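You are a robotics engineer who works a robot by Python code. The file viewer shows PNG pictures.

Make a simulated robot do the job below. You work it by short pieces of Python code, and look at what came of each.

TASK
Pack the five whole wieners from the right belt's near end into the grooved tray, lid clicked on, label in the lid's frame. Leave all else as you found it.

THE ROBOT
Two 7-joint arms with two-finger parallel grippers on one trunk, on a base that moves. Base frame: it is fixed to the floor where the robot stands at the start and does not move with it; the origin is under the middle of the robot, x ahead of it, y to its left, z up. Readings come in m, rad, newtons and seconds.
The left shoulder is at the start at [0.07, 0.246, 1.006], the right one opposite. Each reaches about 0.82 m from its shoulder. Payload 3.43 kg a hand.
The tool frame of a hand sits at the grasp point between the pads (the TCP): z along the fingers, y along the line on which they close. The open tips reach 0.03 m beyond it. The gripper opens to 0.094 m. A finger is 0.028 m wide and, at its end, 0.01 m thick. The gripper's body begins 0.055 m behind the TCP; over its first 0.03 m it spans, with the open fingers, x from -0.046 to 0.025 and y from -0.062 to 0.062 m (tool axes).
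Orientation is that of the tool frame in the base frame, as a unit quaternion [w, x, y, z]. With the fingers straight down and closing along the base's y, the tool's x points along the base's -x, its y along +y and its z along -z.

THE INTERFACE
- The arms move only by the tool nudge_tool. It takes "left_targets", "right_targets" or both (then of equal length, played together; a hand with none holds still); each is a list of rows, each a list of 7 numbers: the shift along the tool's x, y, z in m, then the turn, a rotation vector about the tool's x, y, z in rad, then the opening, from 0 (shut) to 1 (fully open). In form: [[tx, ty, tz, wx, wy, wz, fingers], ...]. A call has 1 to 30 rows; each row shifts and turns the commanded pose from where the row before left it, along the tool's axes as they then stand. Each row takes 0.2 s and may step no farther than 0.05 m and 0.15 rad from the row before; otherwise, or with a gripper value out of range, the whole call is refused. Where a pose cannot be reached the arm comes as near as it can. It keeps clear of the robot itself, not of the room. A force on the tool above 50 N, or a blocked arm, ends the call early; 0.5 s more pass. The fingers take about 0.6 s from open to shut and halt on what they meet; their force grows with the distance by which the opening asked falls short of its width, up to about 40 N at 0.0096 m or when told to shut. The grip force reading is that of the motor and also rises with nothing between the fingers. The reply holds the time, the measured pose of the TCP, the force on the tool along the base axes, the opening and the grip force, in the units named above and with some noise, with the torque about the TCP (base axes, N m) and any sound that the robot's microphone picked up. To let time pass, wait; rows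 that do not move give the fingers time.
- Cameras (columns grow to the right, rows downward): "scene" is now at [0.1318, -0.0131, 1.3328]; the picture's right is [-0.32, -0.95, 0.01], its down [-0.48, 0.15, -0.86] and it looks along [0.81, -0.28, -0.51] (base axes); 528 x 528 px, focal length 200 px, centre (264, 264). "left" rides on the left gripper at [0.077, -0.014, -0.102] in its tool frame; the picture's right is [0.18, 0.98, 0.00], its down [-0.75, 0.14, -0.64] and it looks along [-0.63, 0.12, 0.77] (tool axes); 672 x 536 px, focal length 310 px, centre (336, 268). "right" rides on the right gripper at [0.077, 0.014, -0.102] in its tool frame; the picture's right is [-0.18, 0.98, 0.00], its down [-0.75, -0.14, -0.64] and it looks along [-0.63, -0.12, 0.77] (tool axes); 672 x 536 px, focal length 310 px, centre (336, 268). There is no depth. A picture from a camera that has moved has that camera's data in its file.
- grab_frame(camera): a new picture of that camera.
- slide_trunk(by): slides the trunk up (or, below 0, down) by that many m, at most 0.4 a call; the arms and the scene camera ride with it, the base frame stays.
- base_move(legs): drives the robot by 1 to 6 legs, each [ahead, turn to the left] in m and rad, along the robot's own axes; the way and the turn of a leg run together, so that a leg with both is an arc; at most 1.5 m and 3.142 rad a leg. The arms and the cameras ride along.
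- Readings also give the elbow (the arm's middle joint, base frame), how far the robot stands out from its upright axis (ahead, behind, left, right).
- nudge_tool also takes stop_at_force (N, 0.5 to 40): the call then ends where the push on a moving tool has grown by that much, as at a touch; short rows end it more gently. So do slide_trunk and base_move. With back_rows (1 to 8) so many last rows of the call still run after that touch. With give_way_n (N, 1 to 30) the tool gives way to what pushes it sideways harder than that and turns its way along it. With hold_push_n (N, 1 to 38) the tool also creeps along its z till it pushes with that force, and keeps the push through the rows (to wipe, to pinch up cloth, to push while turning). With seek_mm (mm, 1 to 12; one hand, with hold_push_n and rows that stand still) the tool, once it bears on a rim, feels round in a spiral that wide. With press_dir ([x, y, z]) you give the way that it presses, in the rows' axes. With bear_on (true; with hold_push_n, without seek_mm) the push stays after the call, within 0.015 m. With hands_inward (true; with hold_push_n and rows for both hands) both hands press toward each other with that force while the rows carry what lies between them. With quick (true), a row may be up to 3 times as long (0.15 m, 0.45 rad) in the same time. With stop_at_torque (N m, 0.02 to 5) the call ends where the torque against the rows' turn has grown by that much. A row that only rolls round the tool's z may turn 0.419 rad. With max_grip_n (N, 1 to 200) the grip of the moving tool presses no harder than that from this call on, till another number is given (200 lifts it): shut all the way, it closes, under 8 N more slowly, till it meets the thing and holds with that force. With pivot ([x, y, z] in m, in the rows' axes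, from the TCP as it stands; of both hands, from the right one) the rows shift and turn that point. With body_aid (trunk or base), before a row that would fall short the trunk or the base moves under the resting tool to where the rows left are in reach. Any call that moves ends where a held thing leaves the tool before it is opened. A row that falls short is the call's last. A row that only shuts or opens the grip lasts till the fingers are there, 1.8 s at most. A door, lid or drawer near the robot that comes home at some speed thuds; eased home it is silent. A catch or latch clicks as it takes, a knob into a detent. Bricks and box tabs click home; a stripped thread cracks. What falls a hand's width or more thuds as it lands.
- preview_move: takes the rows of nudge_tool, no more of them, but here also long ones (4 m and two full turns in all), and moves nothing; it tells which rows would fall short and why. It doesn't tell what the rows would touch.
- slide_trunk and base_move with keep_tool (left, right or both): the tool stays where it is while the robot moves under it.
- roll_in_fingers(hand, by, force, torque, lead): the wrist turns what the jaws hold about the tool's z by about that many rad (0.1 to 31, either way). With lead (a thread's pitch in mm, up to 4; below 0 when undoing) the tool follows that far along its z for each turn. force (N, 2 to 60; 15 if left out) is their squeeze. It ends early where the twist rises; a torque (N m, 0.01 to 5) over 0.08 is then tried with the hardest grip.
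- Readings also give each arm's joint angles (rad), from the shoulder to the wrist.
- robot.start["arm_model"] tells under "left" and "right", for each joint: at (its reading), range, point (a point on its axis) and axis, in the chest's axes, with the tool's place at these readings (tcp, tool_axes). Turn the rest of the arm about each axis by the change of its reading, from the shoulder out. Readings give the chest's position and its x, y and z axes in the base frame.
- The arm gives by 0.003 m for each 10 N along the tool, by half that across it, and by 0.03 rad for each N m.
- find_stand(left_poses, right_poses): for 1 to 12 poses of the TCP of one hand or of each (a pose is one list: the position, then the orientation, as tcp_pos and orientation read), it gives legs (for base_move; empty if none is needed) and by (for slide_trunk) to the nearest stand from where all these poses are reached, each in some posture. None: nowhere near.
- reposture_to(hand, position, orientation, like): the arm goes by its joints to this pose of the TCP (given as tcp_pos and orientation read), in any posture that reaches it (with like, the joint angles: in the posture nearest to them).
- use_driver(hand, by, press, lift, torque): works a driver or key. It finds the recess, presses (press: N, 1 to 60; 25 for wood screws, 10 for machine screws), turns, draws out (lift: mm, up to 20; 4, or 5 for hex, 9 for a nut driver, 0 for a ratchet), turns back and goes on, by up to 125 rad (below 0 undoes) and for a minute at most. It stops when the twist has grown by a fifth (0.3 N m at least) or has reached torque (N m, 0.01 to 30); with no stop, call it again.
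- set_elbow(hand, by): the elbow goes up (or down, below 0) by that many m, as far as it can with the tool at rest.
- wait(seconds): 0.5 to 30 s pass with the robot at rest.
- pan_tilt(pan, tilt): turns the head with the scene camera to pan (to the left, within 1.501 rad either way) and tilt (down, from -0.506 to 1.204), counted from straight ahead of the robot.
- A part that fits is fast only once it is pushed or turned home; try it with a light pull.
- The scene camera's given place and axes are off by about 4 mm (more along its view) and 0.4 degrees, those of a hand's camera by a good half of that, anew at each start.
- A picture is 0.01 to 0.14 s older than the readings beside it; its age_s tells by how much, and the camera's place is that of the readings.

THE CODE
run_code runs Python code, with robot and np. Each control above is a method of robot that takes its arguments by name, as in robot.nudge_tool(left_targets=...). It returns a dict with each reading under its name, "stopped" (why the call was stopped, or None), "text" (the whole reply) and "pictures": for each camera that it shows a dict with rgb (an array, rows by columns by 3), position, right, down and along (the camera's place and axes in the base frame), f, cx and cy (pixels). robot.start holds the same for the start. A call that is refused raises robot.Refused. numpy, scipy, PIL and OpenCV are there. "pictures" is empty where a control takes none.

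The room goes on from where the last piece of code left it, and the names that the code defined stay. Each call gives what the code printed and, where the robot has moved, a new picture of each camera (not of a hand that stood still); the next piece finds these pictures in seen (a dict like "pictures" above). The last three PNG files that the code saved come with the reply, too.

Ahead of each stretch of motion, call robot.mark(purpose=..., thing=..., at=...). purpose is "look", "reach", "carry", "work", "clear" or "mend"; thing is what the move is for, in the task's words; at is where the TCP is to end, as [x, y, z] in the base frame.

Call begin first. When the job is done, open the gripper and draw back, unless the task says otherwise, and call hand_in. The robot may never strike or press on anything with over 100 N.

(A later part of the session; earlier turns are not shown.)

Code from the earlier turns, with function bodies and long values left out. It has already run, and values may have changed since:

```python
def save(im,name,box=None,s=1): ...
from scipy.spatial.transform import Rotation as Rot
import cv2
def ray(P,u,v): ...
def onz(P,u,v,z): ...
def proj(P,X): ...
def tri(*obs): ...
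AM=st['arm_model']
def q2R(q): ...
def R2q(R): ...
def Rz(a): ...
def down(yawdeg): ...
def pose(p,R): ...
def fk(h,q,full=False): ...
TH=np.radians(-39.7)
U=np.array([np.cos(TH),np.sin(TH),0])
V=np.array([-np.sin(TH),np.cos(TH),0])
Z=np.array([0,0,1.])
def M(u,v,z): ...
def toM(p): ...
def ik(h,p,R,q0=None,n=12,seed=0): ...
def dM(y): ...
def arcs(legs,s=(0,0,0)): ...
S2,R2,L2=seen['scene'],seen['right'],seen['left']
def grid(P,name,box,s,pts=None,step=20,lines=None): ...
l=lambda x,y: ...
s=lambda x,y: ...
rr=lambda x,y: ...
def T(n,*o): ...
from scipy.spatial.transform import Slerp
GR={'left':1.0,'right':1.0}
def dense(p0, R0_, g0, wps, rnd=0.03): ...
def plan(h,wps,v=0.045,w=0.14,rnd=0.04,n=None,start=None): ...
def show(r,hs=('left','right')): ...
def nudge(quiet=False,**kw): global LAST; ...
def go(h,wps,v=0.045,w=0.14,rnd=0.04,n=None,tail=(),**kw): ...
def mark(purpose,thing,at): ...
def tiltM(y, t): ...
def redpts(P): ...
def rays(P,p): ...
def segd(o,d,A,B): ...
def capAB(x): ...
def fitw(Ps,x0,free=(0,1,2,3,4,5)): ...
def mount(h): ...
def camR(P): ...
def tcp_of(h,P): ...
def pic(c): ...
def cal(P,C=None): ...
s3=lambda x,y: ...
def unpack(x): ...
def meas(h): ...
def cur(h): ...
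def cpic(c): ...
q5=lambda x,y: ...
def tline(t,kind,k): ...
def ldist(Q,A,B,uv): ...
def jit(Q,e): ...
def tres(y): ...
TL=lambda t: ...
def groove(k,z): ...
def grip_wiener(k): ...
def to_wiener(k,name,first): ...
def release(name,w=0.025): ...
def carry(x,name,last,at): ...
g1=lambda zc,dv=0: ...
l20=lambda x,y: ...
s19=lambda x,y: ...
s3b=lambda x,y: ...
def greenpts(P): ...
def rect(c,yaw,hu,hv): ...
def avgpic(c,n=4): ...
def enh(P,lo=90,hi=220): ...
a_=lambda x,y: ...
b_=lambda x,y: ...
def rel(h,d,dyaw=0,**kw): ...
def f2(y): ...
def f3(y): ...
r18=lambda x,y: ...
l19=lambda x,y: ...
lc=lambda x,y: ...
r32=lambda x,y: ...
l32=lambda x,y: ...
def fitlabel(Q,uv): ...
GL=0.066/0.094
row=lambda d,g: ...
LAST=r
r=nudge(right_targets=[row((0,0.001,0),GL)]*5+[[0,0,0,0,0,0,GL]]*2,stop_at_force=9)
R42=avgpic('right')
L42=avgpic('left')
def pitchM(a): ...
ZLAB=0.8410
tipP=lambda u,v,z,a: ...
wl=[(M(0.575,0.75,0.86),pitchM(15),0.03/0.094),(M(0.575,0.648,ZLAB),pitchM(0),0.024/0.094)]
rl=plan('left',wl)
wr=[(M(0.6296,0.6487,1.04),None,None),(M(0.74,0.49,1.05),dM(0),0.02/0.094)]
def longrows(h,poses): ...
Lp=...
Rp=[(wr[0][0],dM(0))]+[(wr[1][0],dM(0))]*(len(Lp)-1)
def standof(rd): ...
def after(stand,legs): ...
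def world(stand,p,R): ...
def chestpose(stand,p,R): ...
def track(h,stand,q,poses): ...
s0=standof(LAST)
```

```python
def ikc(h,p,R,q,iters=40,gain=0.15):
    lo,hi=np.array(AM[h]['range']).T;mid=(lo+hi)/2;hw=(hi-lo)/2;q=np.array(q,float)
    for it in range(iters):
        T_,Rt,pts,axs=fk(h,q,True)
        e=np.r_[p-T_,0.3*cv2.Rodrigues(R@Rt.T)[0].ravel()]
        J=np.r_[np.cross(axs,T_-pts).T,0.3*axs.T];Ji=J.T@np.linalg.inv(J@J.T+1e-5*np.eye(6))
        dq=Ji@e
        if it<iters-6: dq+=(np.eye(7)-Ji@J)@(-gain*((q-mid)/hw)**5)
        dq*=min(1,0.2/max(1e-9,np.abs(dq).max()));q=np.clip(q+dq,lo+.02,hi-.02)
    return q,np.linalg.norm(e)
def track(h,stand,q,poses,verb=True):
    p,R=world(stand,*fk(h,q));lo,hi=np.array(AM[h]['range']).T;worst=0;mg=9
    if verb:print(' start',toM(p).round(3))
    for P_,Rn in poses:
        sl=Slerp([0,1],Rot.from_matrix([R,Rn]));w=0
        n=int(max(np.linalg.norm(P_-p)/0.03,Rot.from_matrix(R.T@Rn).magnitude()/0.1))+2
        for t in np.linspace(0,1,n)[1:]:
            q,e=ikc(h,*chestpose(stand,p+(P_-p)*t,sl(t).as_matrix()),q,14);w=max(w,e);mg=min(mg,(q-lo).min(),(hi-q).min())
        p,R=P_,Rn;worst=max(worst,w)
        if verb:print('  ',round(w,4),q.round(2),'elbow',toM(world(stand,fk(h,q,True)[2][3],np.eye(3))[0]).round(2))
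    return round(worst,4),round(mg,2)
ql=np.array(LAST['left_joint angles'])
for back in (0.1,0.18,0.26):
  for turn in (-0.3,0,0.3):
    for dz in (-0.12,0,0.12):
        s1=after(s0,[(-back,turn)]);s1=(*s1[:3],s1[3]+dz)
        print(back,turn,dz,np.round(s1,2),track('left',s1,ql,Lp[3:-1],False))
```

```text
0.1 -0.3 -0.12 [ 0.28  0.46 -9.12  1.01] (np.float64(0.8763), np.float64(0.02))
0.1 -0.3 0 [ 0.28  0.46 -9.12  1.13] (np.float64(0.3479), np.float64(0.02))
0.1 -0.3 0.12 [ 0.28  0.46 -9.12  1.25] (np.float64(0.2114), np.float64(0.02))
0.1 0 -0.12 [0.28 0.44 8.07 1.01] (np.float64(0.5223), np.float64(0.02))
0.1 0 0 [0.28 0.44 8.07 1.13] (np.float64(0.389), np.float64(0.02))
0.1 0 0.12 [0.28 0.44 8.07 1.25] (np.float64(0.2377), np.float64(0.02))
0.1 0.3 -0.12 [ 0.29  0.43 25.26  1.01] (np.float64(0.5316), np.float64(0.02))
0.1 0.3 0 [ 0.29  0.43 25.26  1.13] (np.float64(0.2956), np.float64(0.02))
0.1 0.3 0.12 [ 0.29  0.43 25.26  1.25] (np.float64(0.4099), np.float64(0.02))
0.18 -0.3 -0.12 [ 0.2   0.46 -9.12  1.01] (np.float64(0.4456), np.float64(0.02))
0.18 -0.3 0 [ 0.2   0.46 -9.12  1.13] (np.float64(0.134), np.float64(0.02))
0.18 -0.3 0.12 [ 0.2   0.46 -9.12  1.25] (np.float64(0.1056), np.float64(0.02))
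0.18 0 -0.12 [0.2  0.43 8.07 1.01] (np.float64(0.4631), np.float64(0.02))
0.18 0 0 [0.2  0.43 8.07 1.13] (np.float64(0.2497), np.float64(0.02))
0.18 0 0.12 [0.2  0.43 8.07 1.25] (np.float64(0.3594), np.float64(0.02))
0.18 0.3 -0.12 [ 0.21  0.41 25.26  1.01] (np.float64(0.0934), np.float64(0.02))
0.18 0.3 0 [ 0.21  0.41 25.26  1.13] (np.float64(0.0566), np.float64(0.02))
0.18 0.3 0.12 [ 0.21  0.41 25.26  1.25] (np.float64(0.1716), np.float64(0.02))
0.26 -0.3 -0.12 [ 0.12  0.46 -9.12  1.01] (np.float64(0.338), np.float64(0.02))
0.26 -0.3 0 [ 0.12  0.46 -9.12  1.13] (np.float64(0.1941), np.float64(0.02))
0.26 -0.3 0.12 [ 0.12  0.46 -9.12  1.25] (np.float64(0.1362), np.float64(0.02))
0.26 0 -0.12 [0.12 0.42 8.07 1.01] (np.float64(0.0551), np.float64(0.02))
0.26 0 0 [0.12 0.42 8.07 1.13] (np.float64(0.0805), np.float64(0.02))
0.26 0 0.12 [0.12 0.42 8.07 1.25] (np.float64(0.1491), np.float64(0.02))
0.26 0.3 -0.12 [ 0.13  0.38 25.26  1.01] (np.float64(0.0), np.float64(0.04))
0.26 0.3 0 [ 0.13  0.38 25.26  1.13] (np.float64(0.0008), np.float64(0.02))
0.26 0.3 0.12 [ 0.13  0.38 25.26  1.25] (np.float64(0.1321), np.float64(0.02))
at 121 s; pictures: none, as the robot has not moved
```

```python
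for back,turn,dz in [(0.26,0.3,-0.12),(0.3,0.35,-0.12),(0.3,0.35,0),(0.33,0.3,-0.2),(0.26,0.55,-0.1)]:
    s1=after(s0,[(-back,turn)]);s1=(*s1[:3],s1[3]+dz);print(back,turn,dz,np.round(s1,2))
    print(track('left',s1,ql,Lp[3:-2]))
qr=np.array(LAST['right_joint angles'])
flip=Rot.from_rotvec([0,0,np.pi]).as_matrix()
for back,turn,dz in [(0.2,0.25,0),(0.26,0.3,-0.1),(0.2,0.5,0)]:
    s1=after(s0,[(-back,turn)]);s1=(*s1[:3],s1[3]+dz);print('RIGHT',back,turn,dz,np.round(s1,2))
    print(track('right',s1,qr,Lp[3:-2]))
    print(track('right',s1,qr,[(p,R@flip) for p,R in Lp[3:-2]]))
```

```text
0.26 0.3 -0.12 [ 0.13  0.38 25.26  1.01]
 start [0.327 0.844 0.805]
   0.0 [ 0.55  0.84  2.05  2.22 -0.85  0.86  2.8 ] elbow [0.12 0.86 0.83]
   0.0 [ 0.54  0.74  2.11  2.13 -0.78  0.8   2.73] elbow [0.14 0.84 0.82]
   0.0 [ 0.85  0.79  2.04  2.21 -0.23  1.09  2.36] elbow [0.18 0.87 0.87]
   0.0 [1.43 0.44 1.81 1.56 0.55 1.23 1.98] elbow [0.3  0.83 0.98]
   0.0 [1.43 0.45 1.77 1.56 0.54 1.18 2.03] elbow [0.3  0.83 0.97]
(np.float64(0.0), np.float64(0.04))
0.3 0.35 -0.12 [ 0.1   0.37 28.13  1.01]
 start [0.269 0.835 0.805]
   0.0 [ 0.49  0.65  2.2   2.05 -0.66  0.67  2.63] elbow [0.09 0.81 0.8 ]
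   0.0 [ 0.52  0.56  2.23  1.95 -0.61  0.63  2.57] elbow [0.11 0.79 0.79]
   0.0 [ 0.9   0.66  2.05  2.02 -0.12  0.98  2.3 ] elbow [0.15 0.84 0.87]
   0.0 [1.49 0.28 1.76 1.29 0.69 1.1  1.89] elbow [0.28 0.79 0.99]
   0.0 [1.48 0.29 1.72 1.29 0.7  1.05 1.93] elbow [0.28 0.79 0.99]
(np.float64(0.0), np.float64(0.13))
0.3 0.35 0 [ 0.1   0.37 28.13  1.13]
 start [0.269 0.835 0.925]
   0.0163 [ 0.04  0.27  2.55  1.77 -0.75  0.15  2.49] elbow [0.05 0.68 0.84]
   0.0162 [ 0.11  0.2   2.55  1.68 -0.65  0.13  2.39] elbow [0.08 0.67 0.84]
   0.0 [ 0.52  0.53  2.18  1.85 -0.34  0.71  2.31] elbow [0.12 0.79 0.91]
   0.0 [1.23 0.25 1.79 1.23 0.51 0.94 1.96] elbow [0.27 0.78 1.04]
   0.0 [1.23 0.25 1.75 1.21 0.51 0.89 2.  ] elbow [0.27 0.77 1.03]
(np.float64(0.0163), np.float64(0.02))
0.33 0.3 -0.2 [ 0.07  0.36 25.26  0.93]
 start [0.261 0.824 0.725]
   0.0 [ 0.84  0.75  2.08  2.09 -0.46  0.85  2.61] elbow [0.12 0.85 0.79]
   0.0 [ 0.84  0.65  2.12  1.98 -0.42  0.81  2.55] elbow [0.14 0.83 0.78]
   0.0 [1.18 0.69 2.   1.98 0.08 1.06 2.28] elbow [0.17 0.85 0.85]
   0.0 [1.68 0.24 1.71 1.1  0.9  1.14 1.77] elbow [0.27 0.77 0.96]
   0.0 [1.68 0.26 1.66 1.12 0.92 1.09 1.82] elbow [0.27 0.77 0.96]
(np.float64(0.0), np.float64(0.15))
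0.26 0.55 -0.1 [ 0.15  0.36 39.59  1.03]
 start [0.221 0.848 0.825]
   0.0 [ 0.39  0.49  2.22  2.01 -0.5   0.48  2.41] elbow [0.07 0.75 0.79]
   0.0 [ 0.43  0.4   2.23  1.91 -0.44  0.45  2.35] elbow [0.09 0.74 0.78]
   0.0 [ 0.82  0.51  2.03  2.   -0.08  0.88  2.18] elbow [0.13 0.8  0.86]
   0.0 [1.44 0.13 1.76 1.28 0.69 1.06 1.85] elbow [0.27 0.77 0.99]
   0.0 [1.43 0.13 1.71 1.28 0.7  1.01 1.89] elbow [0.27 0.77 0.99]
(np.float64(0.0), np.float64(0.11))
RIGHT 0.2 0.25 0 [ 0.19  0.41 22.4   1.13]
 start [0.388 0.645 0.874]
   0.3983 [ 0.5   0.06  1.55  1.65 -2.84 -2.09  2.98] elbow [0.48 0.26 0.87]
   0.3863 [ 0.54  0.08  1.58  1.63 -2.84 -2.04  2.98] elbow [0.49 0.26 0.87]
   0.3561 [ 0.45 -0.04  1.83  1.7  -2.84 -2.07  2.98] elbow [0.46 0.28 0.86]
   0.2597 [ 0.62 -0.26  2.37  1.39 -2.84 -1.98  2.98] elbow [0.48 0.35 0.91]
   0.1222 [ 0.61 -0.24  2.35  1.38 -2.84 -1.94  2.98] elbow [0.48 0.35 0.91]
(np.float64(0.3983), np.float64(0.02))
 start [0.388 0.645 0.874]
   0.0855 [ 1.38 -0.38  0.79  1.3  -1.35 -2.84  2.13] elbow [0.54 0.41 1.05]
   0.0087 [ 1.35 -0.38  0.85  1.28 -1.61 -2.73  1.92] elbow [0.53 0.41 1.04]
   0.0 [ 1.59 -0.32  0.97  1.49 -1.55 -2.43  1.7 ] elbow [0.56 0.4  1.11]
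   0.0 [ 1.68 -0.05  1.16  1.35 -1.69 -1.75  0.93] elbow [0.6  0.34 1.14]
   0.0 [ 1.66 -0.06  1.13  1.33 -1.71 -1.72  0.93] elbow [0.6  0.34 1.13]
(np.float64(0.0855), np.float64(0.02))
RIGHT 0.26 0.3 -0.1 [ 0.13  0.38 25.26  1.03]
 start [0.32  0.633 0.774]
   0.32 [ 0.65  0.01  1.75  1.68 -2.84 -2.14  2.98] elbow [0.46 0.28 0.79]
   0.3086 [ 0.69  0.03  1.78  1.64 -2.84 -2.08  2.98] elbow [0.47 0.28 0.8 ]
   0.2794 [ 0.64 -0.13  2.04  1.65 -2.84 -2.15  2.98] elbow [0.44 0.32 0.8 ]
   0.1917 [ 0.91 -0.33  2.55  1.22 -2.84 -2.05  2.98] elbow [0.47 0.38 0.87]
   0.0815 [ 0.88 -0.31  2.55  1.22 -2.84 -2.01  2.98] elbow [0.46 0.37 0.87]
(np.float64(0.32), np.float64(0.02))
 start [0.32  0.633 0.774]
   0.043 [ 1.76 -0.38  0.87  1.45 -1.42 -2.55  1.8 ] elbow [0.49 0.41 1.05]
   0.0 [ 1.74 -0.33  0.87  1.42 -1.55 -2.46  1.7 ] elbow [0.5  0.4  1.05]
   0.0 [ 1.89 -0.21  1.03  1.54 -1.51 -2.22  1.44] elbow [0.52 0.37 1.09]
   0.0 [ 1.85 -0.01  1.19  1.2  -1.54 -1.7   0.68] elbow [0.55 0.33 1.09]
   0.0 [ 1.84 -0.02  1.16  1.2  -1.56 -1.67  0.7 ] elbow [0.55 0.33 1.08]
(np.float64(0.043), np.float64(0.02))
RIGHT 0.2 0.5 0 [ 0.2   0.38 36.72  1.13]
 start [0.332 0.664 0.874]
   0.4309 [ 0.39  0.19  1.69  1.76 -2.84 -2.23  2.98] elbow [0.51 0.27 0.85]
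   0.4184 [ 0.41  0.22  1.72  1.76 -2.84 -2.18  2.98] elbow [0.52 0.26 0.86]
   0.3894 [ 0.33  0.09  1.97  1.84 -2.84 -2.19  2.98] elbow [0.49 0.29 0.85]
   0.2934 [ 0.48 -0.13  2.54  1.64 -2.84 -2.11  2.98] elbow [0.5  0.36 0.88]
   0.1457 [ 0.46 -0.11  2.53  1.63 -2.84 -2.07  2.98] elbow [0.5  0.35 0.88]
(np.float64(0.4309), np.float64(0.02))
 start [0.332 0.664 0.874]
   0.0543 [ 1.59 -0.38  0.63  1.42 -0.93 -2.81  2.35] elbow [0.55 0.48 1.1 ]
   0.0227 [ 1.59 -0.38  0.63  1.42 -1.09 -2.7   2.22] elbow [0.55 0.48 1.1 ]
   0.0056 [ 1.81 -0.29  0.79  1.63 -1.23 -2.34  1.91] elbow [0.56 0.46 1.17]
   0.0 [ 1.87  0.16  0.96  1.59 -1.52 -1.75  1.15] elbow [0.65 0.37 1.19]
   0.0 [ 1.85  0.14  0.93  1.57 -1.55 -1.72  1.16] elbow [0.65 0.38 1.18]
(np.float64(0.0543), np.float64(0.02))
at 121 s; pictures: none, as the robot has not moved
```

```python
s1=after(s0,[(-0.28,0.32)]);s1=(*s1[:3],s1[3]-0.16);print(np.round(s1,3))
print(track('left',s1,ql,Lp[3:-1]+[(tipP(0.765,0.655,0.85,55),pitchM(55))]))
wr=[(M(0.6296,0.6487,1.05),None,None),(M(0.71,0.35,1.08),dM(-10),None)]
GR['right']=0.084/0.094
rr_=[[0,0,0,0,0,0,GR['right']]]*2+plan('right',wr)
pv=robot.preview_move(right_targets=rr_)['text'];print(pv)
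if 'fall short' not in pv:
    mark('clear','label',wr[-1][0]);r=nudge(right_targets=rr_)
    L43=avgpic('left');S43=avgpic('scene')
    grid(L43,'a.png',(220,130,460,310),5)
    grid(cal(S43),'b.png',(235,260,335,355),9,step=10)
```

```text
[ 0.116  0.376 26.407  0.966]
 start [0.3   0.84  0.765]
   0.0 [ 0.68  0.8   2.06  2.21 -0.65  0.87  2.69] elbow [0.12 0.86 0.81]
   0.0 [ 0.67  0.71  2.11  2.11 -0.6   0.82  2.62] elbow [0.14 0.84 0.79]
   0.0 [ 1.01  0.75  2.02  2.15 -0.08  1.1   2.32] elbow [0.18 0.87 0.86]
   0.0 [1.56 0.37 1.77 1.42 0.69 1.2  1.92] elbow [0.29 0.81 0.97]
   0.0 [1.55 0.38 1.73 1.43 0.69 1.16 1.96] elbow [0.29 0.81 0.97]
   0.0 [1.63 0.45 1.69 1.53 0.74 1.18 2.  ] elbow [0.28 0.83 0.99]
   0.0 [1.7  0.18 1.56 1.06 1.06 1.28 1.69] elbow [0.32 0.77 1.  ]
(np.float64(0.0), np.float64(0.07))
every row is in reach
t 124.8 stopped: None
  right [0.711  0.3496 1.0784] x [-0.986  0.168  0.003] z [-0.002  0.008 -1.   ] F [0.2, 0.2, 0.1] w 0.084 gf 0.0 q [2.26, 0.997, 1.415, 2.356, -0.361, -1.967, 2.295] elb [0.66 0.02 1.24]
  > right joints allow a turn about the tool's z of: [1.222, -6.109]
at 125 s; pictures: scene, right, a.png, b.png
```

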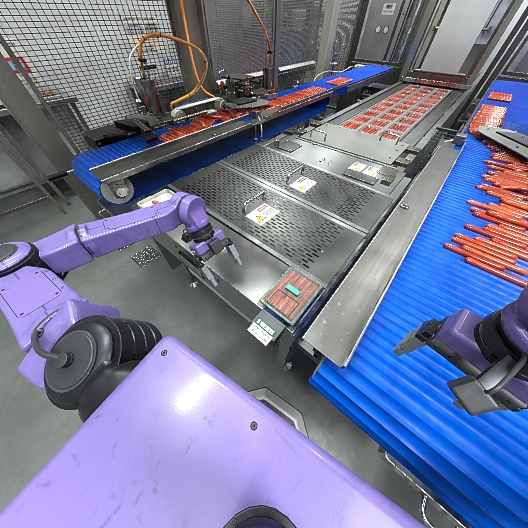

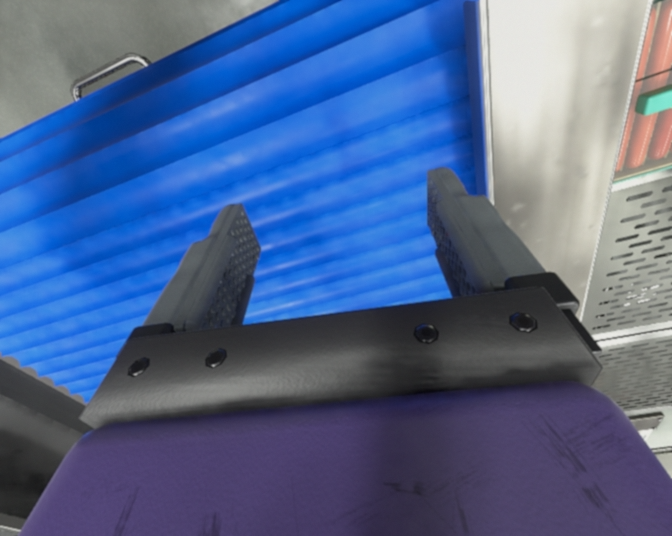

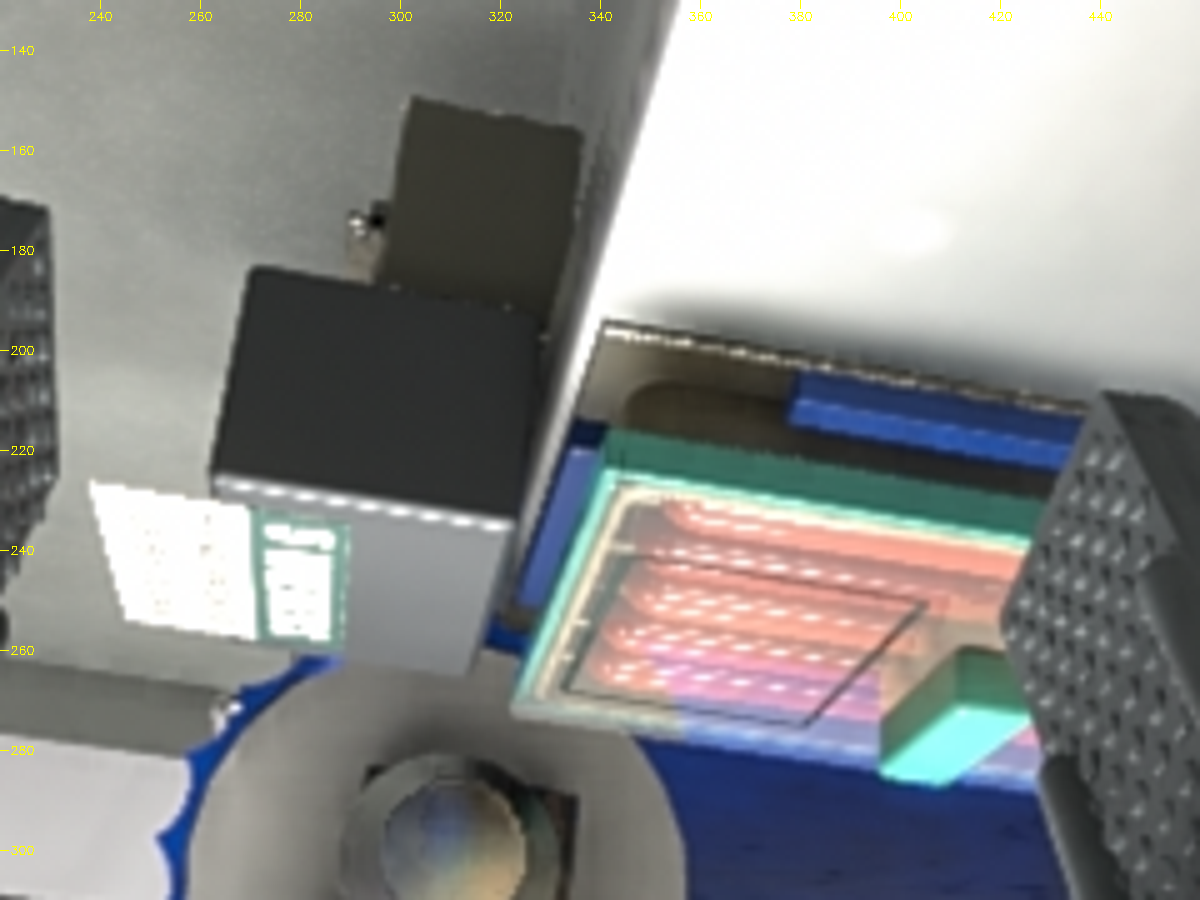

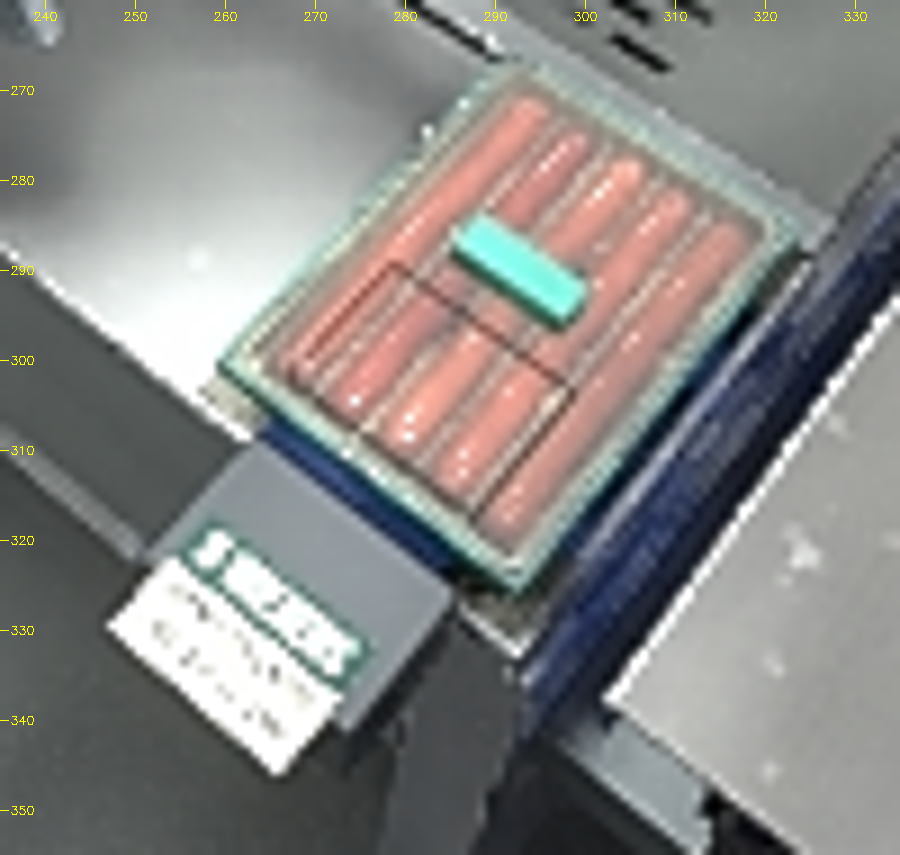

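```python
mark('reach','label',tipP(0.632,0.648,ZLAB,0))
r=robot.base_move(legs=[[-0.28,0.32]]);LAST=r;show(r);print(standof(r))
if not r['stopped'] and toM(r['right_tcp_pos'])[0]<0.49:
    r=robot.slide_trunk(by=-0.16);LAST=r;show(r)
    wl=[(M(0.575,0.648,ZLAB),pitchM(0),0.024/0.094)]
    rl=plan('left',wl);print(len(rl),robot.preview_move(left_targets=rl)['text'])
    print(robot.preview_move(left_targets=longrows('left',Lp[3:-1]+[(tipP(0.765,0.655,0.85,55),pitchM(55))]))['text'])
```

```text
t 127.1 stopped: None
  left [0.291  0.8487 0.9236] x [-0.277  0.819 -0.502] z [ 0.162 -0.475 -0.865] F [-0.5, -0.4, -0.3] w 0.0937 gf 0.1 q [1.913, 1.7, 1.14, 2.079, 1.501, 1.67, 1.257] elb [-0.07  0.89  1.11]
  right [0.4612 0.3791 1.0788] x [-0.988 -0.154  0.002] z [-0.003  0.001 -1.   ] F [0.8, -0.2, -0.3] w 0.084 gf 0.1 q [2.262, 0.995, 1.414, 2.354, -0.36, -1.97, 2.295] elb [0.52 0.05 1.24]
(np.float64(0.11405388021547336), np.float64(0.37438798379194077), np.float64(26.407379152964907), 1.1256)
t 129.7 stopped: None
  left [0.2912 0.8492 0.7645] x [-0.277  0.82  -0.501] z [ 0.161 -0.475 -0.865] F [0.5, 0.7, -0.2] w 0.0937 gf 0.0 q [1.936, 1.702, 1.115, 2.077, 1.497, 1.672, 1.255] elb [-0.07  0.89  0.95]
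  right [0.4632 0.3789 0.9187] x [-0.988 -0.154  0.004] z [-0.004  0.    -1.   ] F [0.7, -0.4, -0.5] w 0.084 gf 0.0 q [2.262, 0.995, 1.412, 2.356, -0.361, -1.969, 2.295] elb [0.52 0.05 1.08]
14 every row is in reach
every row is in reach
at 130 s; pictures: scene, right, left
```

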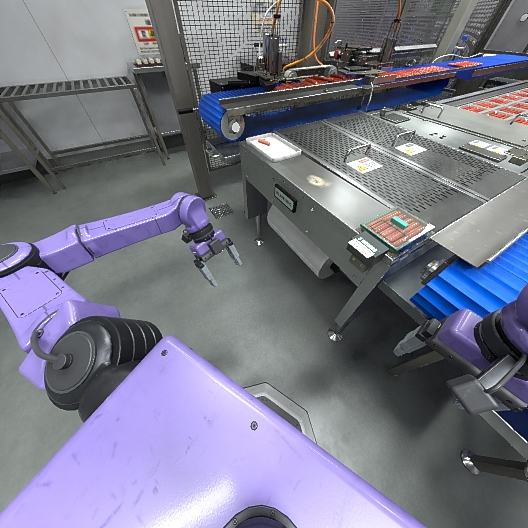

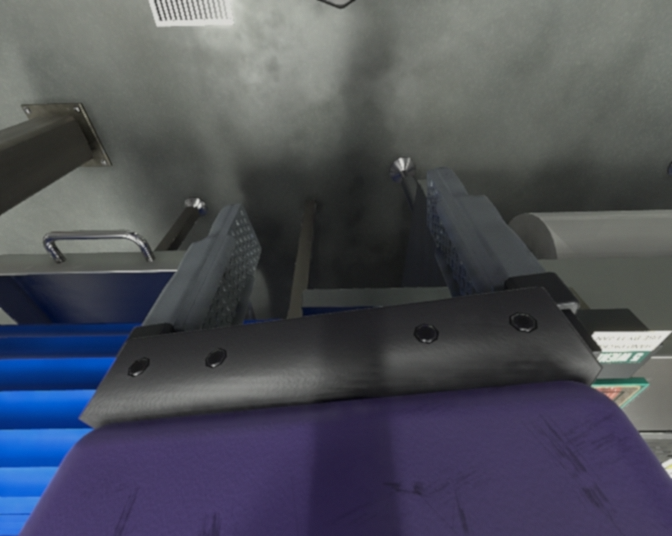

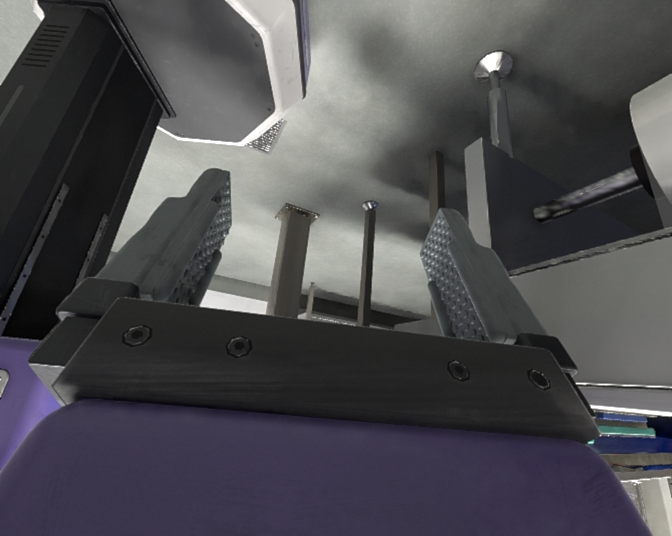

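```python
r=nudge(left_targets=rl)
L44=avgpic('left');print(toM(cur('left')[0]),toM(cur('left')[1].T))
LBm=rect(M(0.6475,0.648,ZLAB),-0.005,.025,.035)
grid(cal(L44),'a.png',(230,60,450,320),4,lines=[LBm])
grid(cal(avgpic('scene')),'b.png',(300,195,440,310),7,lines=[LBm])
```

```text
t 133.3 stopped: None
  left [0.5766 0.6486 0.8404] x [0.005 1.    0.   ] z [ 1.    -0.005  0.   ] F [-0.1, 0.5, 0.1] w 0.0229 gf 0.0 q [1.234, 0.836, 1.508, 2.18, -0.75, 1.065, 3.012] elb [0.16 0.89 0.89]
  > left joints allow a turn about the tool's z of: [5.585, -1.047]
[0.576  0.6485 0.8408] [[ 0.0052  1.     -0.0006]
 [ 0.0003  0.0006  1.    ]
 [ 1.     -0.0052 -0.0003]]
at 133 s; pictures: scene, left, a.png, b.png
```

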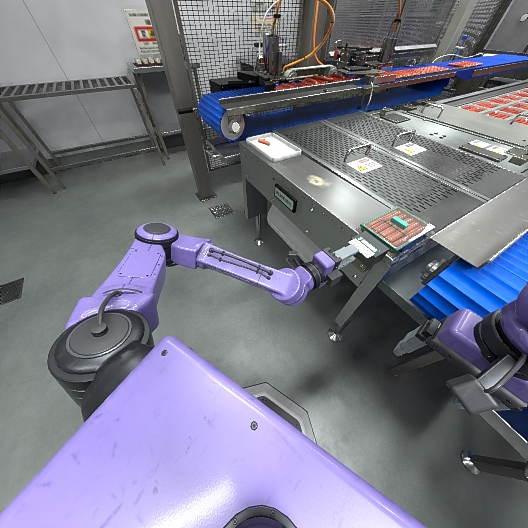

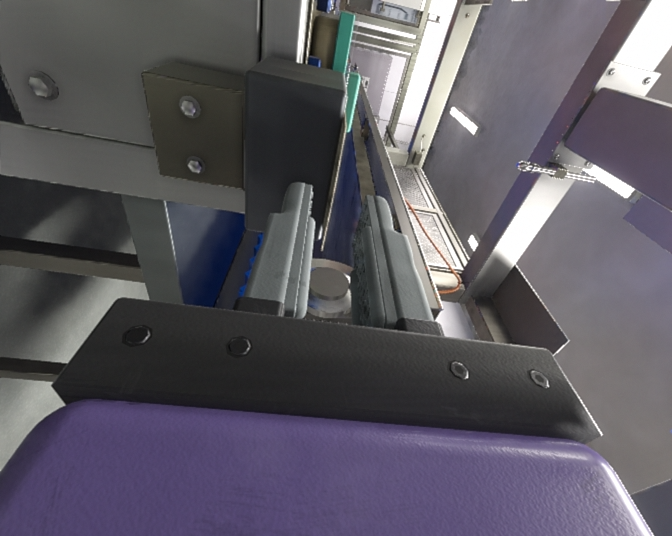

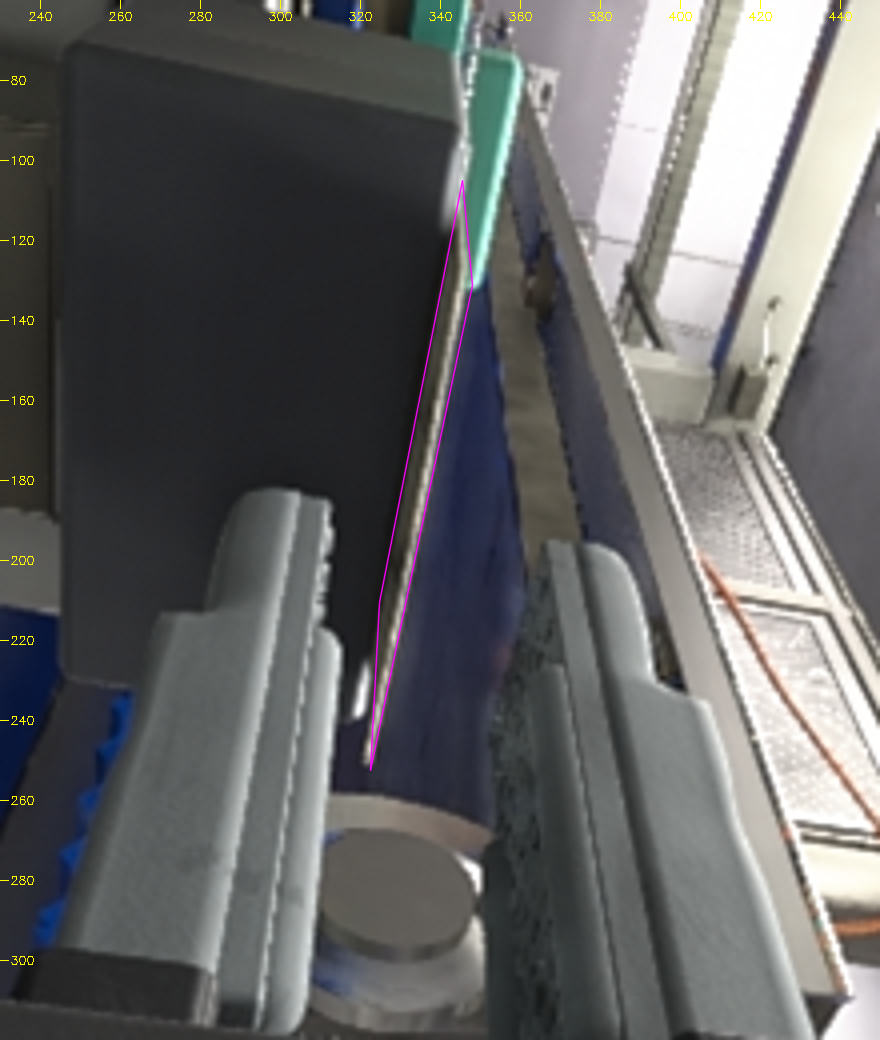

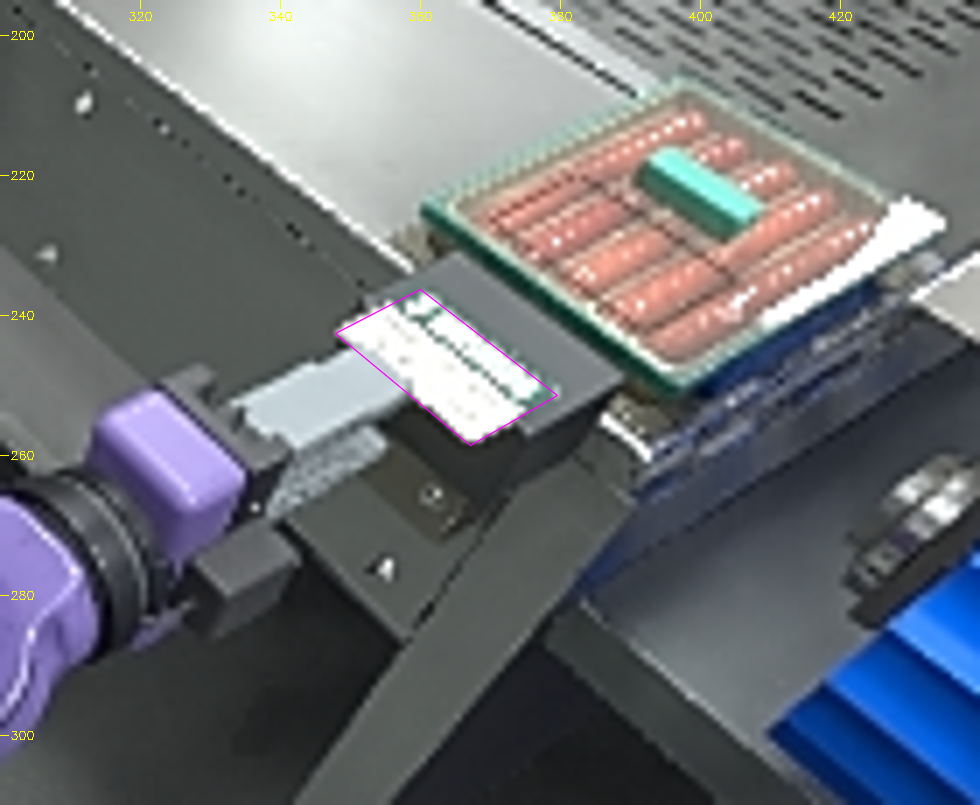

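```python
r=go('left',[(tipP(0.6328,0.648,0.8408,0),pitchM(0),0.014/0.094)],v=0.012)
L45=avgpic('left');print(toM(cur('left')[0]))
grid(cal(L45),'a.png',(250,60,430,320),4,lines=[LBm])
if np.linalg.norm(r['left_wrist_force'])<3 and abs(cur('left')[0][2]-0.8408)<0.0015:
    r=nudge(left_targets=[[0,0,0,0,0,0,0.0]],max_grip_n=30);print(r['left_torque'])
    L46=avgpic('left');print(toM(cur('left')[0]))
    grid(cal(L46),'b.png',(250,60,430,320),4)
```

```text
t 134.8 stopped: None
  left [0.6025 0.6471 0.8407] x [ 0.004  1.    -0.002] z [ 1.    -0.004 -0.002] F [-0.2, -0.4, 0.3] w 0.0139 gf 0.0 q [1.087, 0.764, 1.679, 2.082, -0.698, 0.977, 2.923] elb [0.17 0.88 0.86]
  > left joints allow a turn about the tool's z of: [5.76, -1.047]
[0.6025 0.6473 0.8407]
t 135.3 stopped: None
  left [0.6031 0.6477 0.8398] x [ 0.005  1.    -0.001] z [ 1.    -0.005 -0.004] F [-0.6, 0.7, -0.1] w 0.0002 gf 8.9 q [1.089, 0.764, 1.679, 2.082, -0.695, 0.977, 2.922] elb [0.17 0.88 0.86]
  > left_mean force: [-0.19, 0.14, 0.2]
  > right_mean force: [0.29, -0.31, -0.03]
  > left joints allow a turn about the tool's z of: [5.76, -1.047]
[0.05, -0.02, -0.07]
[0.6026 0.6475 0.8401]
at 135 s; pictures: scene, left, a.png, b.png
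```

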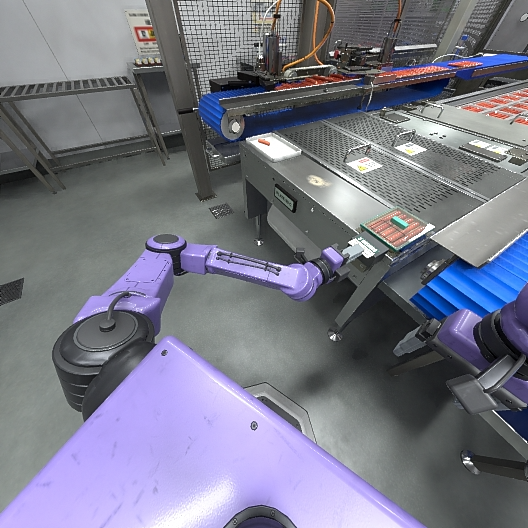

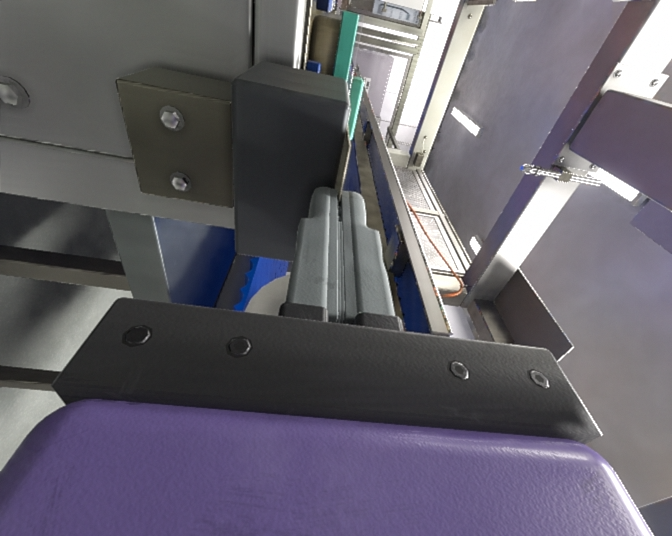

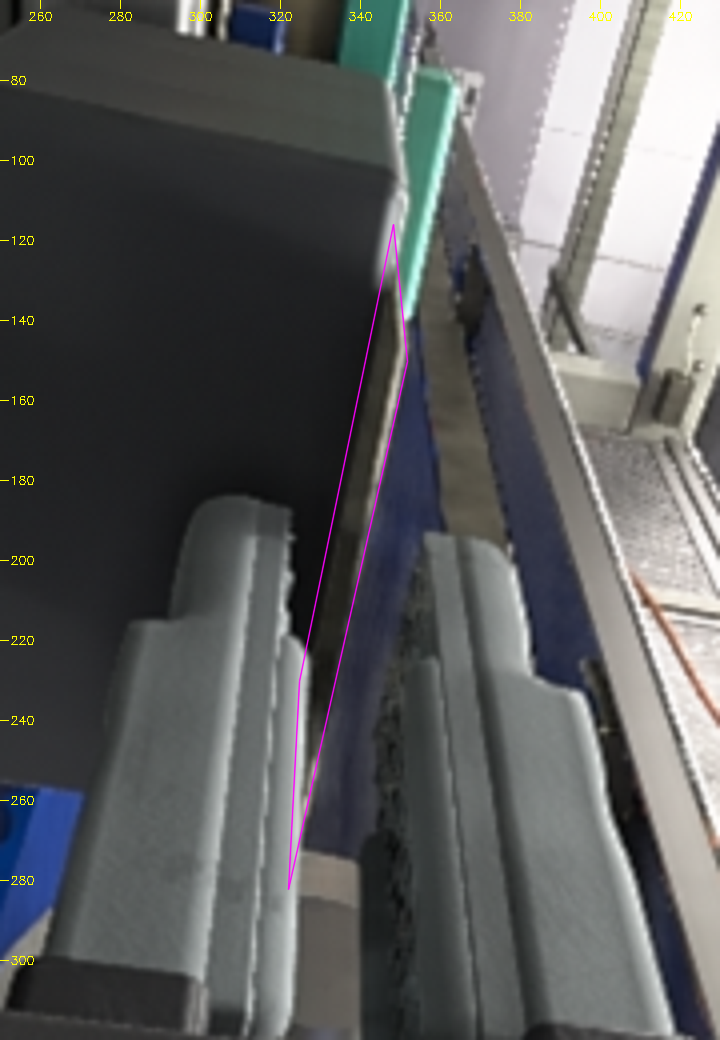

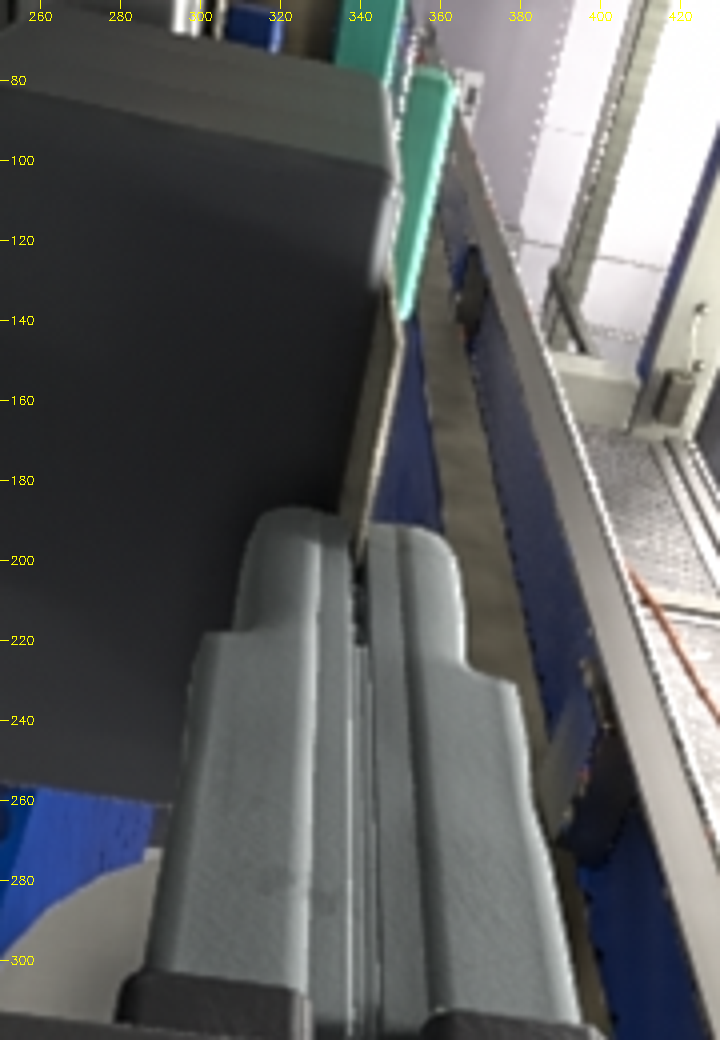

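```python
FREE=0.040
edgeP=lambda u,v,z,a: M(u,v,z)-pitchM(a)[:,2]*(0.03+FREE)   # TCP for the label's far edge at (u,v,z)
mark('work','label, peeled off its holder',edgeP(0.6715,0.648,0.846,7))
rows=[[0,0,0,0,0,0,0.0]]+plan('left',[(edgeP(0.6715,0.648,0.846,7),pitchM(7))],v=0.002)
print(len(rows))
r=nudge(left_targets=rows,stop_at_force=12);print(r['left_torque'])
L47=avgpic('left');S47=avgpic('scene')
grid(L47,'a.png',(250,60,430,320),4)
grid(S47,'b.png',(300,195,440,310),7)
```

```text
11
t 137.5 stopped: stopped in row 8 (left hand): the force on the tool changed by as much as was asked; the commanded pose now lies on the row's line, as far along as the tool got
  left [0.6022 0.6472 0.8439] x [0.008 1.    0.001] z [ 0.996 -0.008 -0.085] F [-2.4, -1.4, -5.2] w 0.0002 gf 40.3 q [1.038, 0.759, 1.785, 2.105, -0.506, 0.974, 2.737] elb [0.17 0.88 0.85]
  > left joints allow a turn about the tool's z of: [5.76, -1.222]
  > stopped in row 8 (left hand): the force on the tool changed by as much as was asked; the commanded pose now lies on the row's line, as far along as the tool got
[0.18, 0.14, 0.09]
at 137 s; pictures: scene, left, a.png, b.png
```

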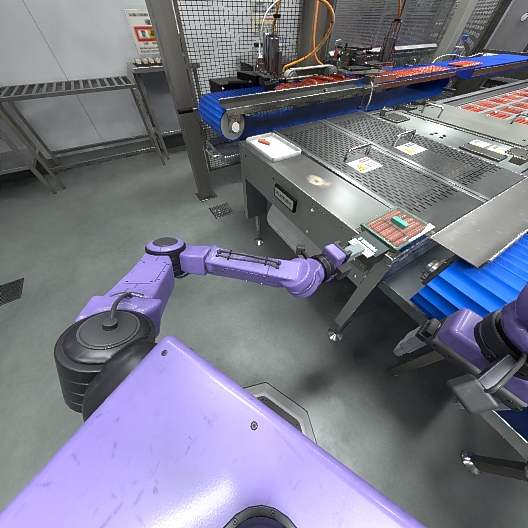

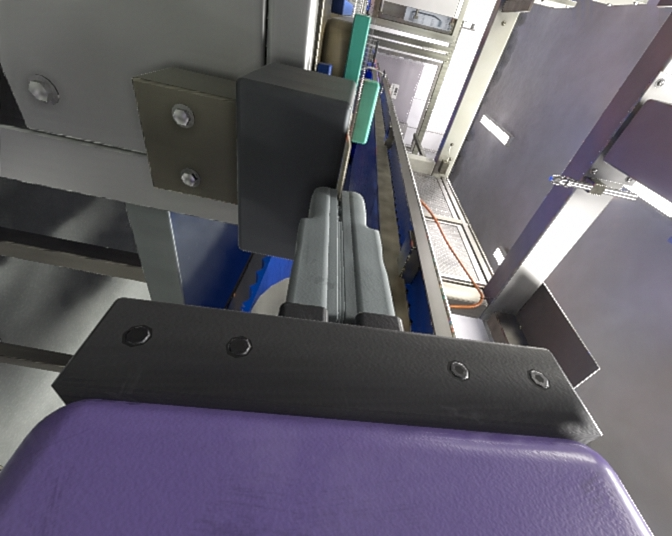

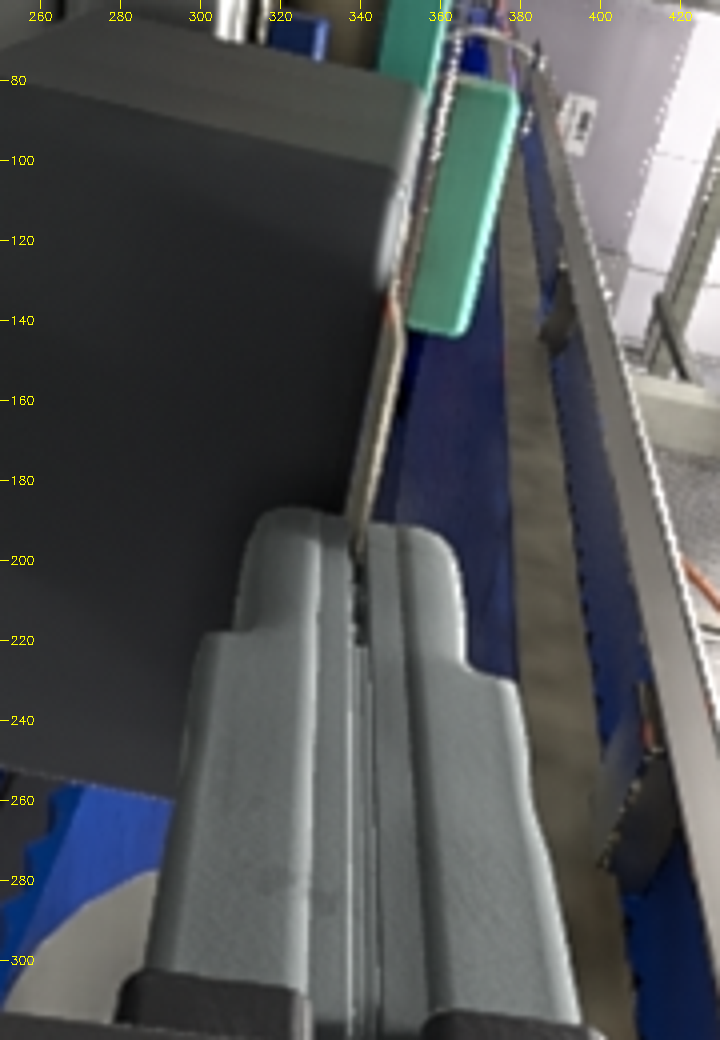

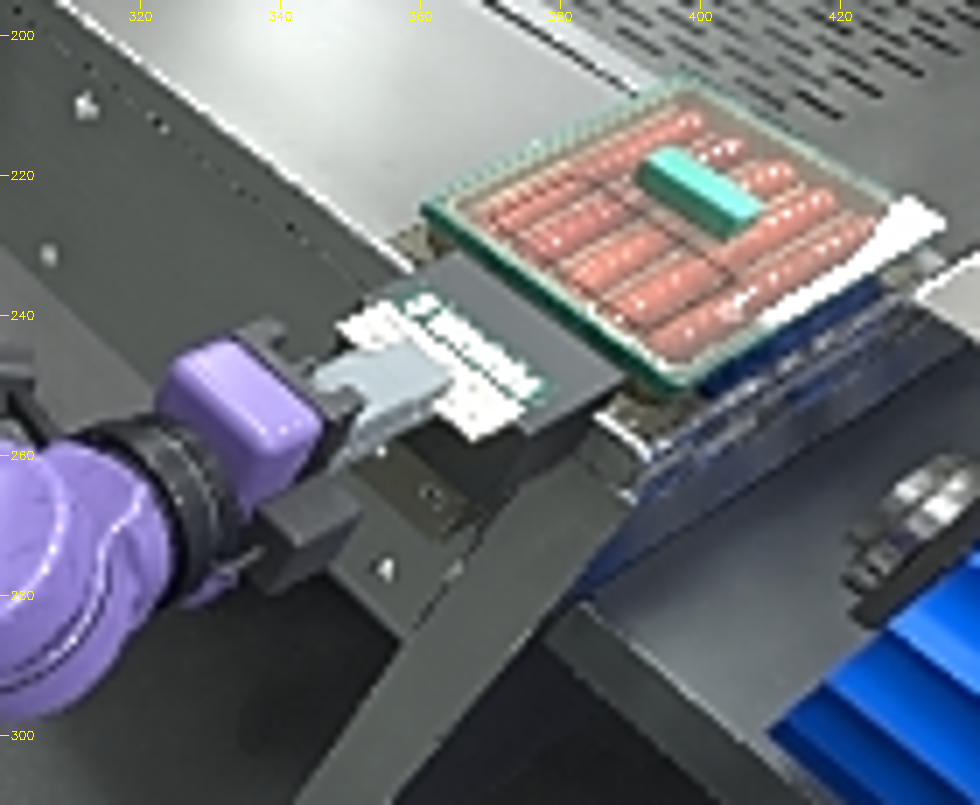

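```python
r=robot.wait(seconds=1.5);LAST=r;show(r,('left',));print(toM(r['left_torque']),toM(r['left_wrist_force']))
L48=avgpic('left');R48=avgpic('right')
grid(L48,'a.png',(310,70,390,210),8,step=10)
grid(R48,'b.png',(552,290,672,410),8)
grid(S2,'c.png',(165,215,215,255),18,step=10)
```

```text
t 139.0 stopped: None
  left [0.6022 0.6471 0.8438] x [0.004 1.    0.   ] z [ 0.997 -0.004 -0.081] F [-1.0, -0.2, -2.8] w 0.0002 gf 39.8 q [1.037, 0.757, 1.785, 2.105, -0.513, 0.976, 2.738] elb [0.17 0.88 0.86]
  > left_mean force: [-1.89, -0.4, -4.35]
  > right_mean force: [-0.15, -0.08, -0.03]
[-0.0382  0.1243 -0.12  ] [-0.6416 -0.7926 -2.8   ]
at 139 s; pictures: scene, a.png, b.png, c.png
```

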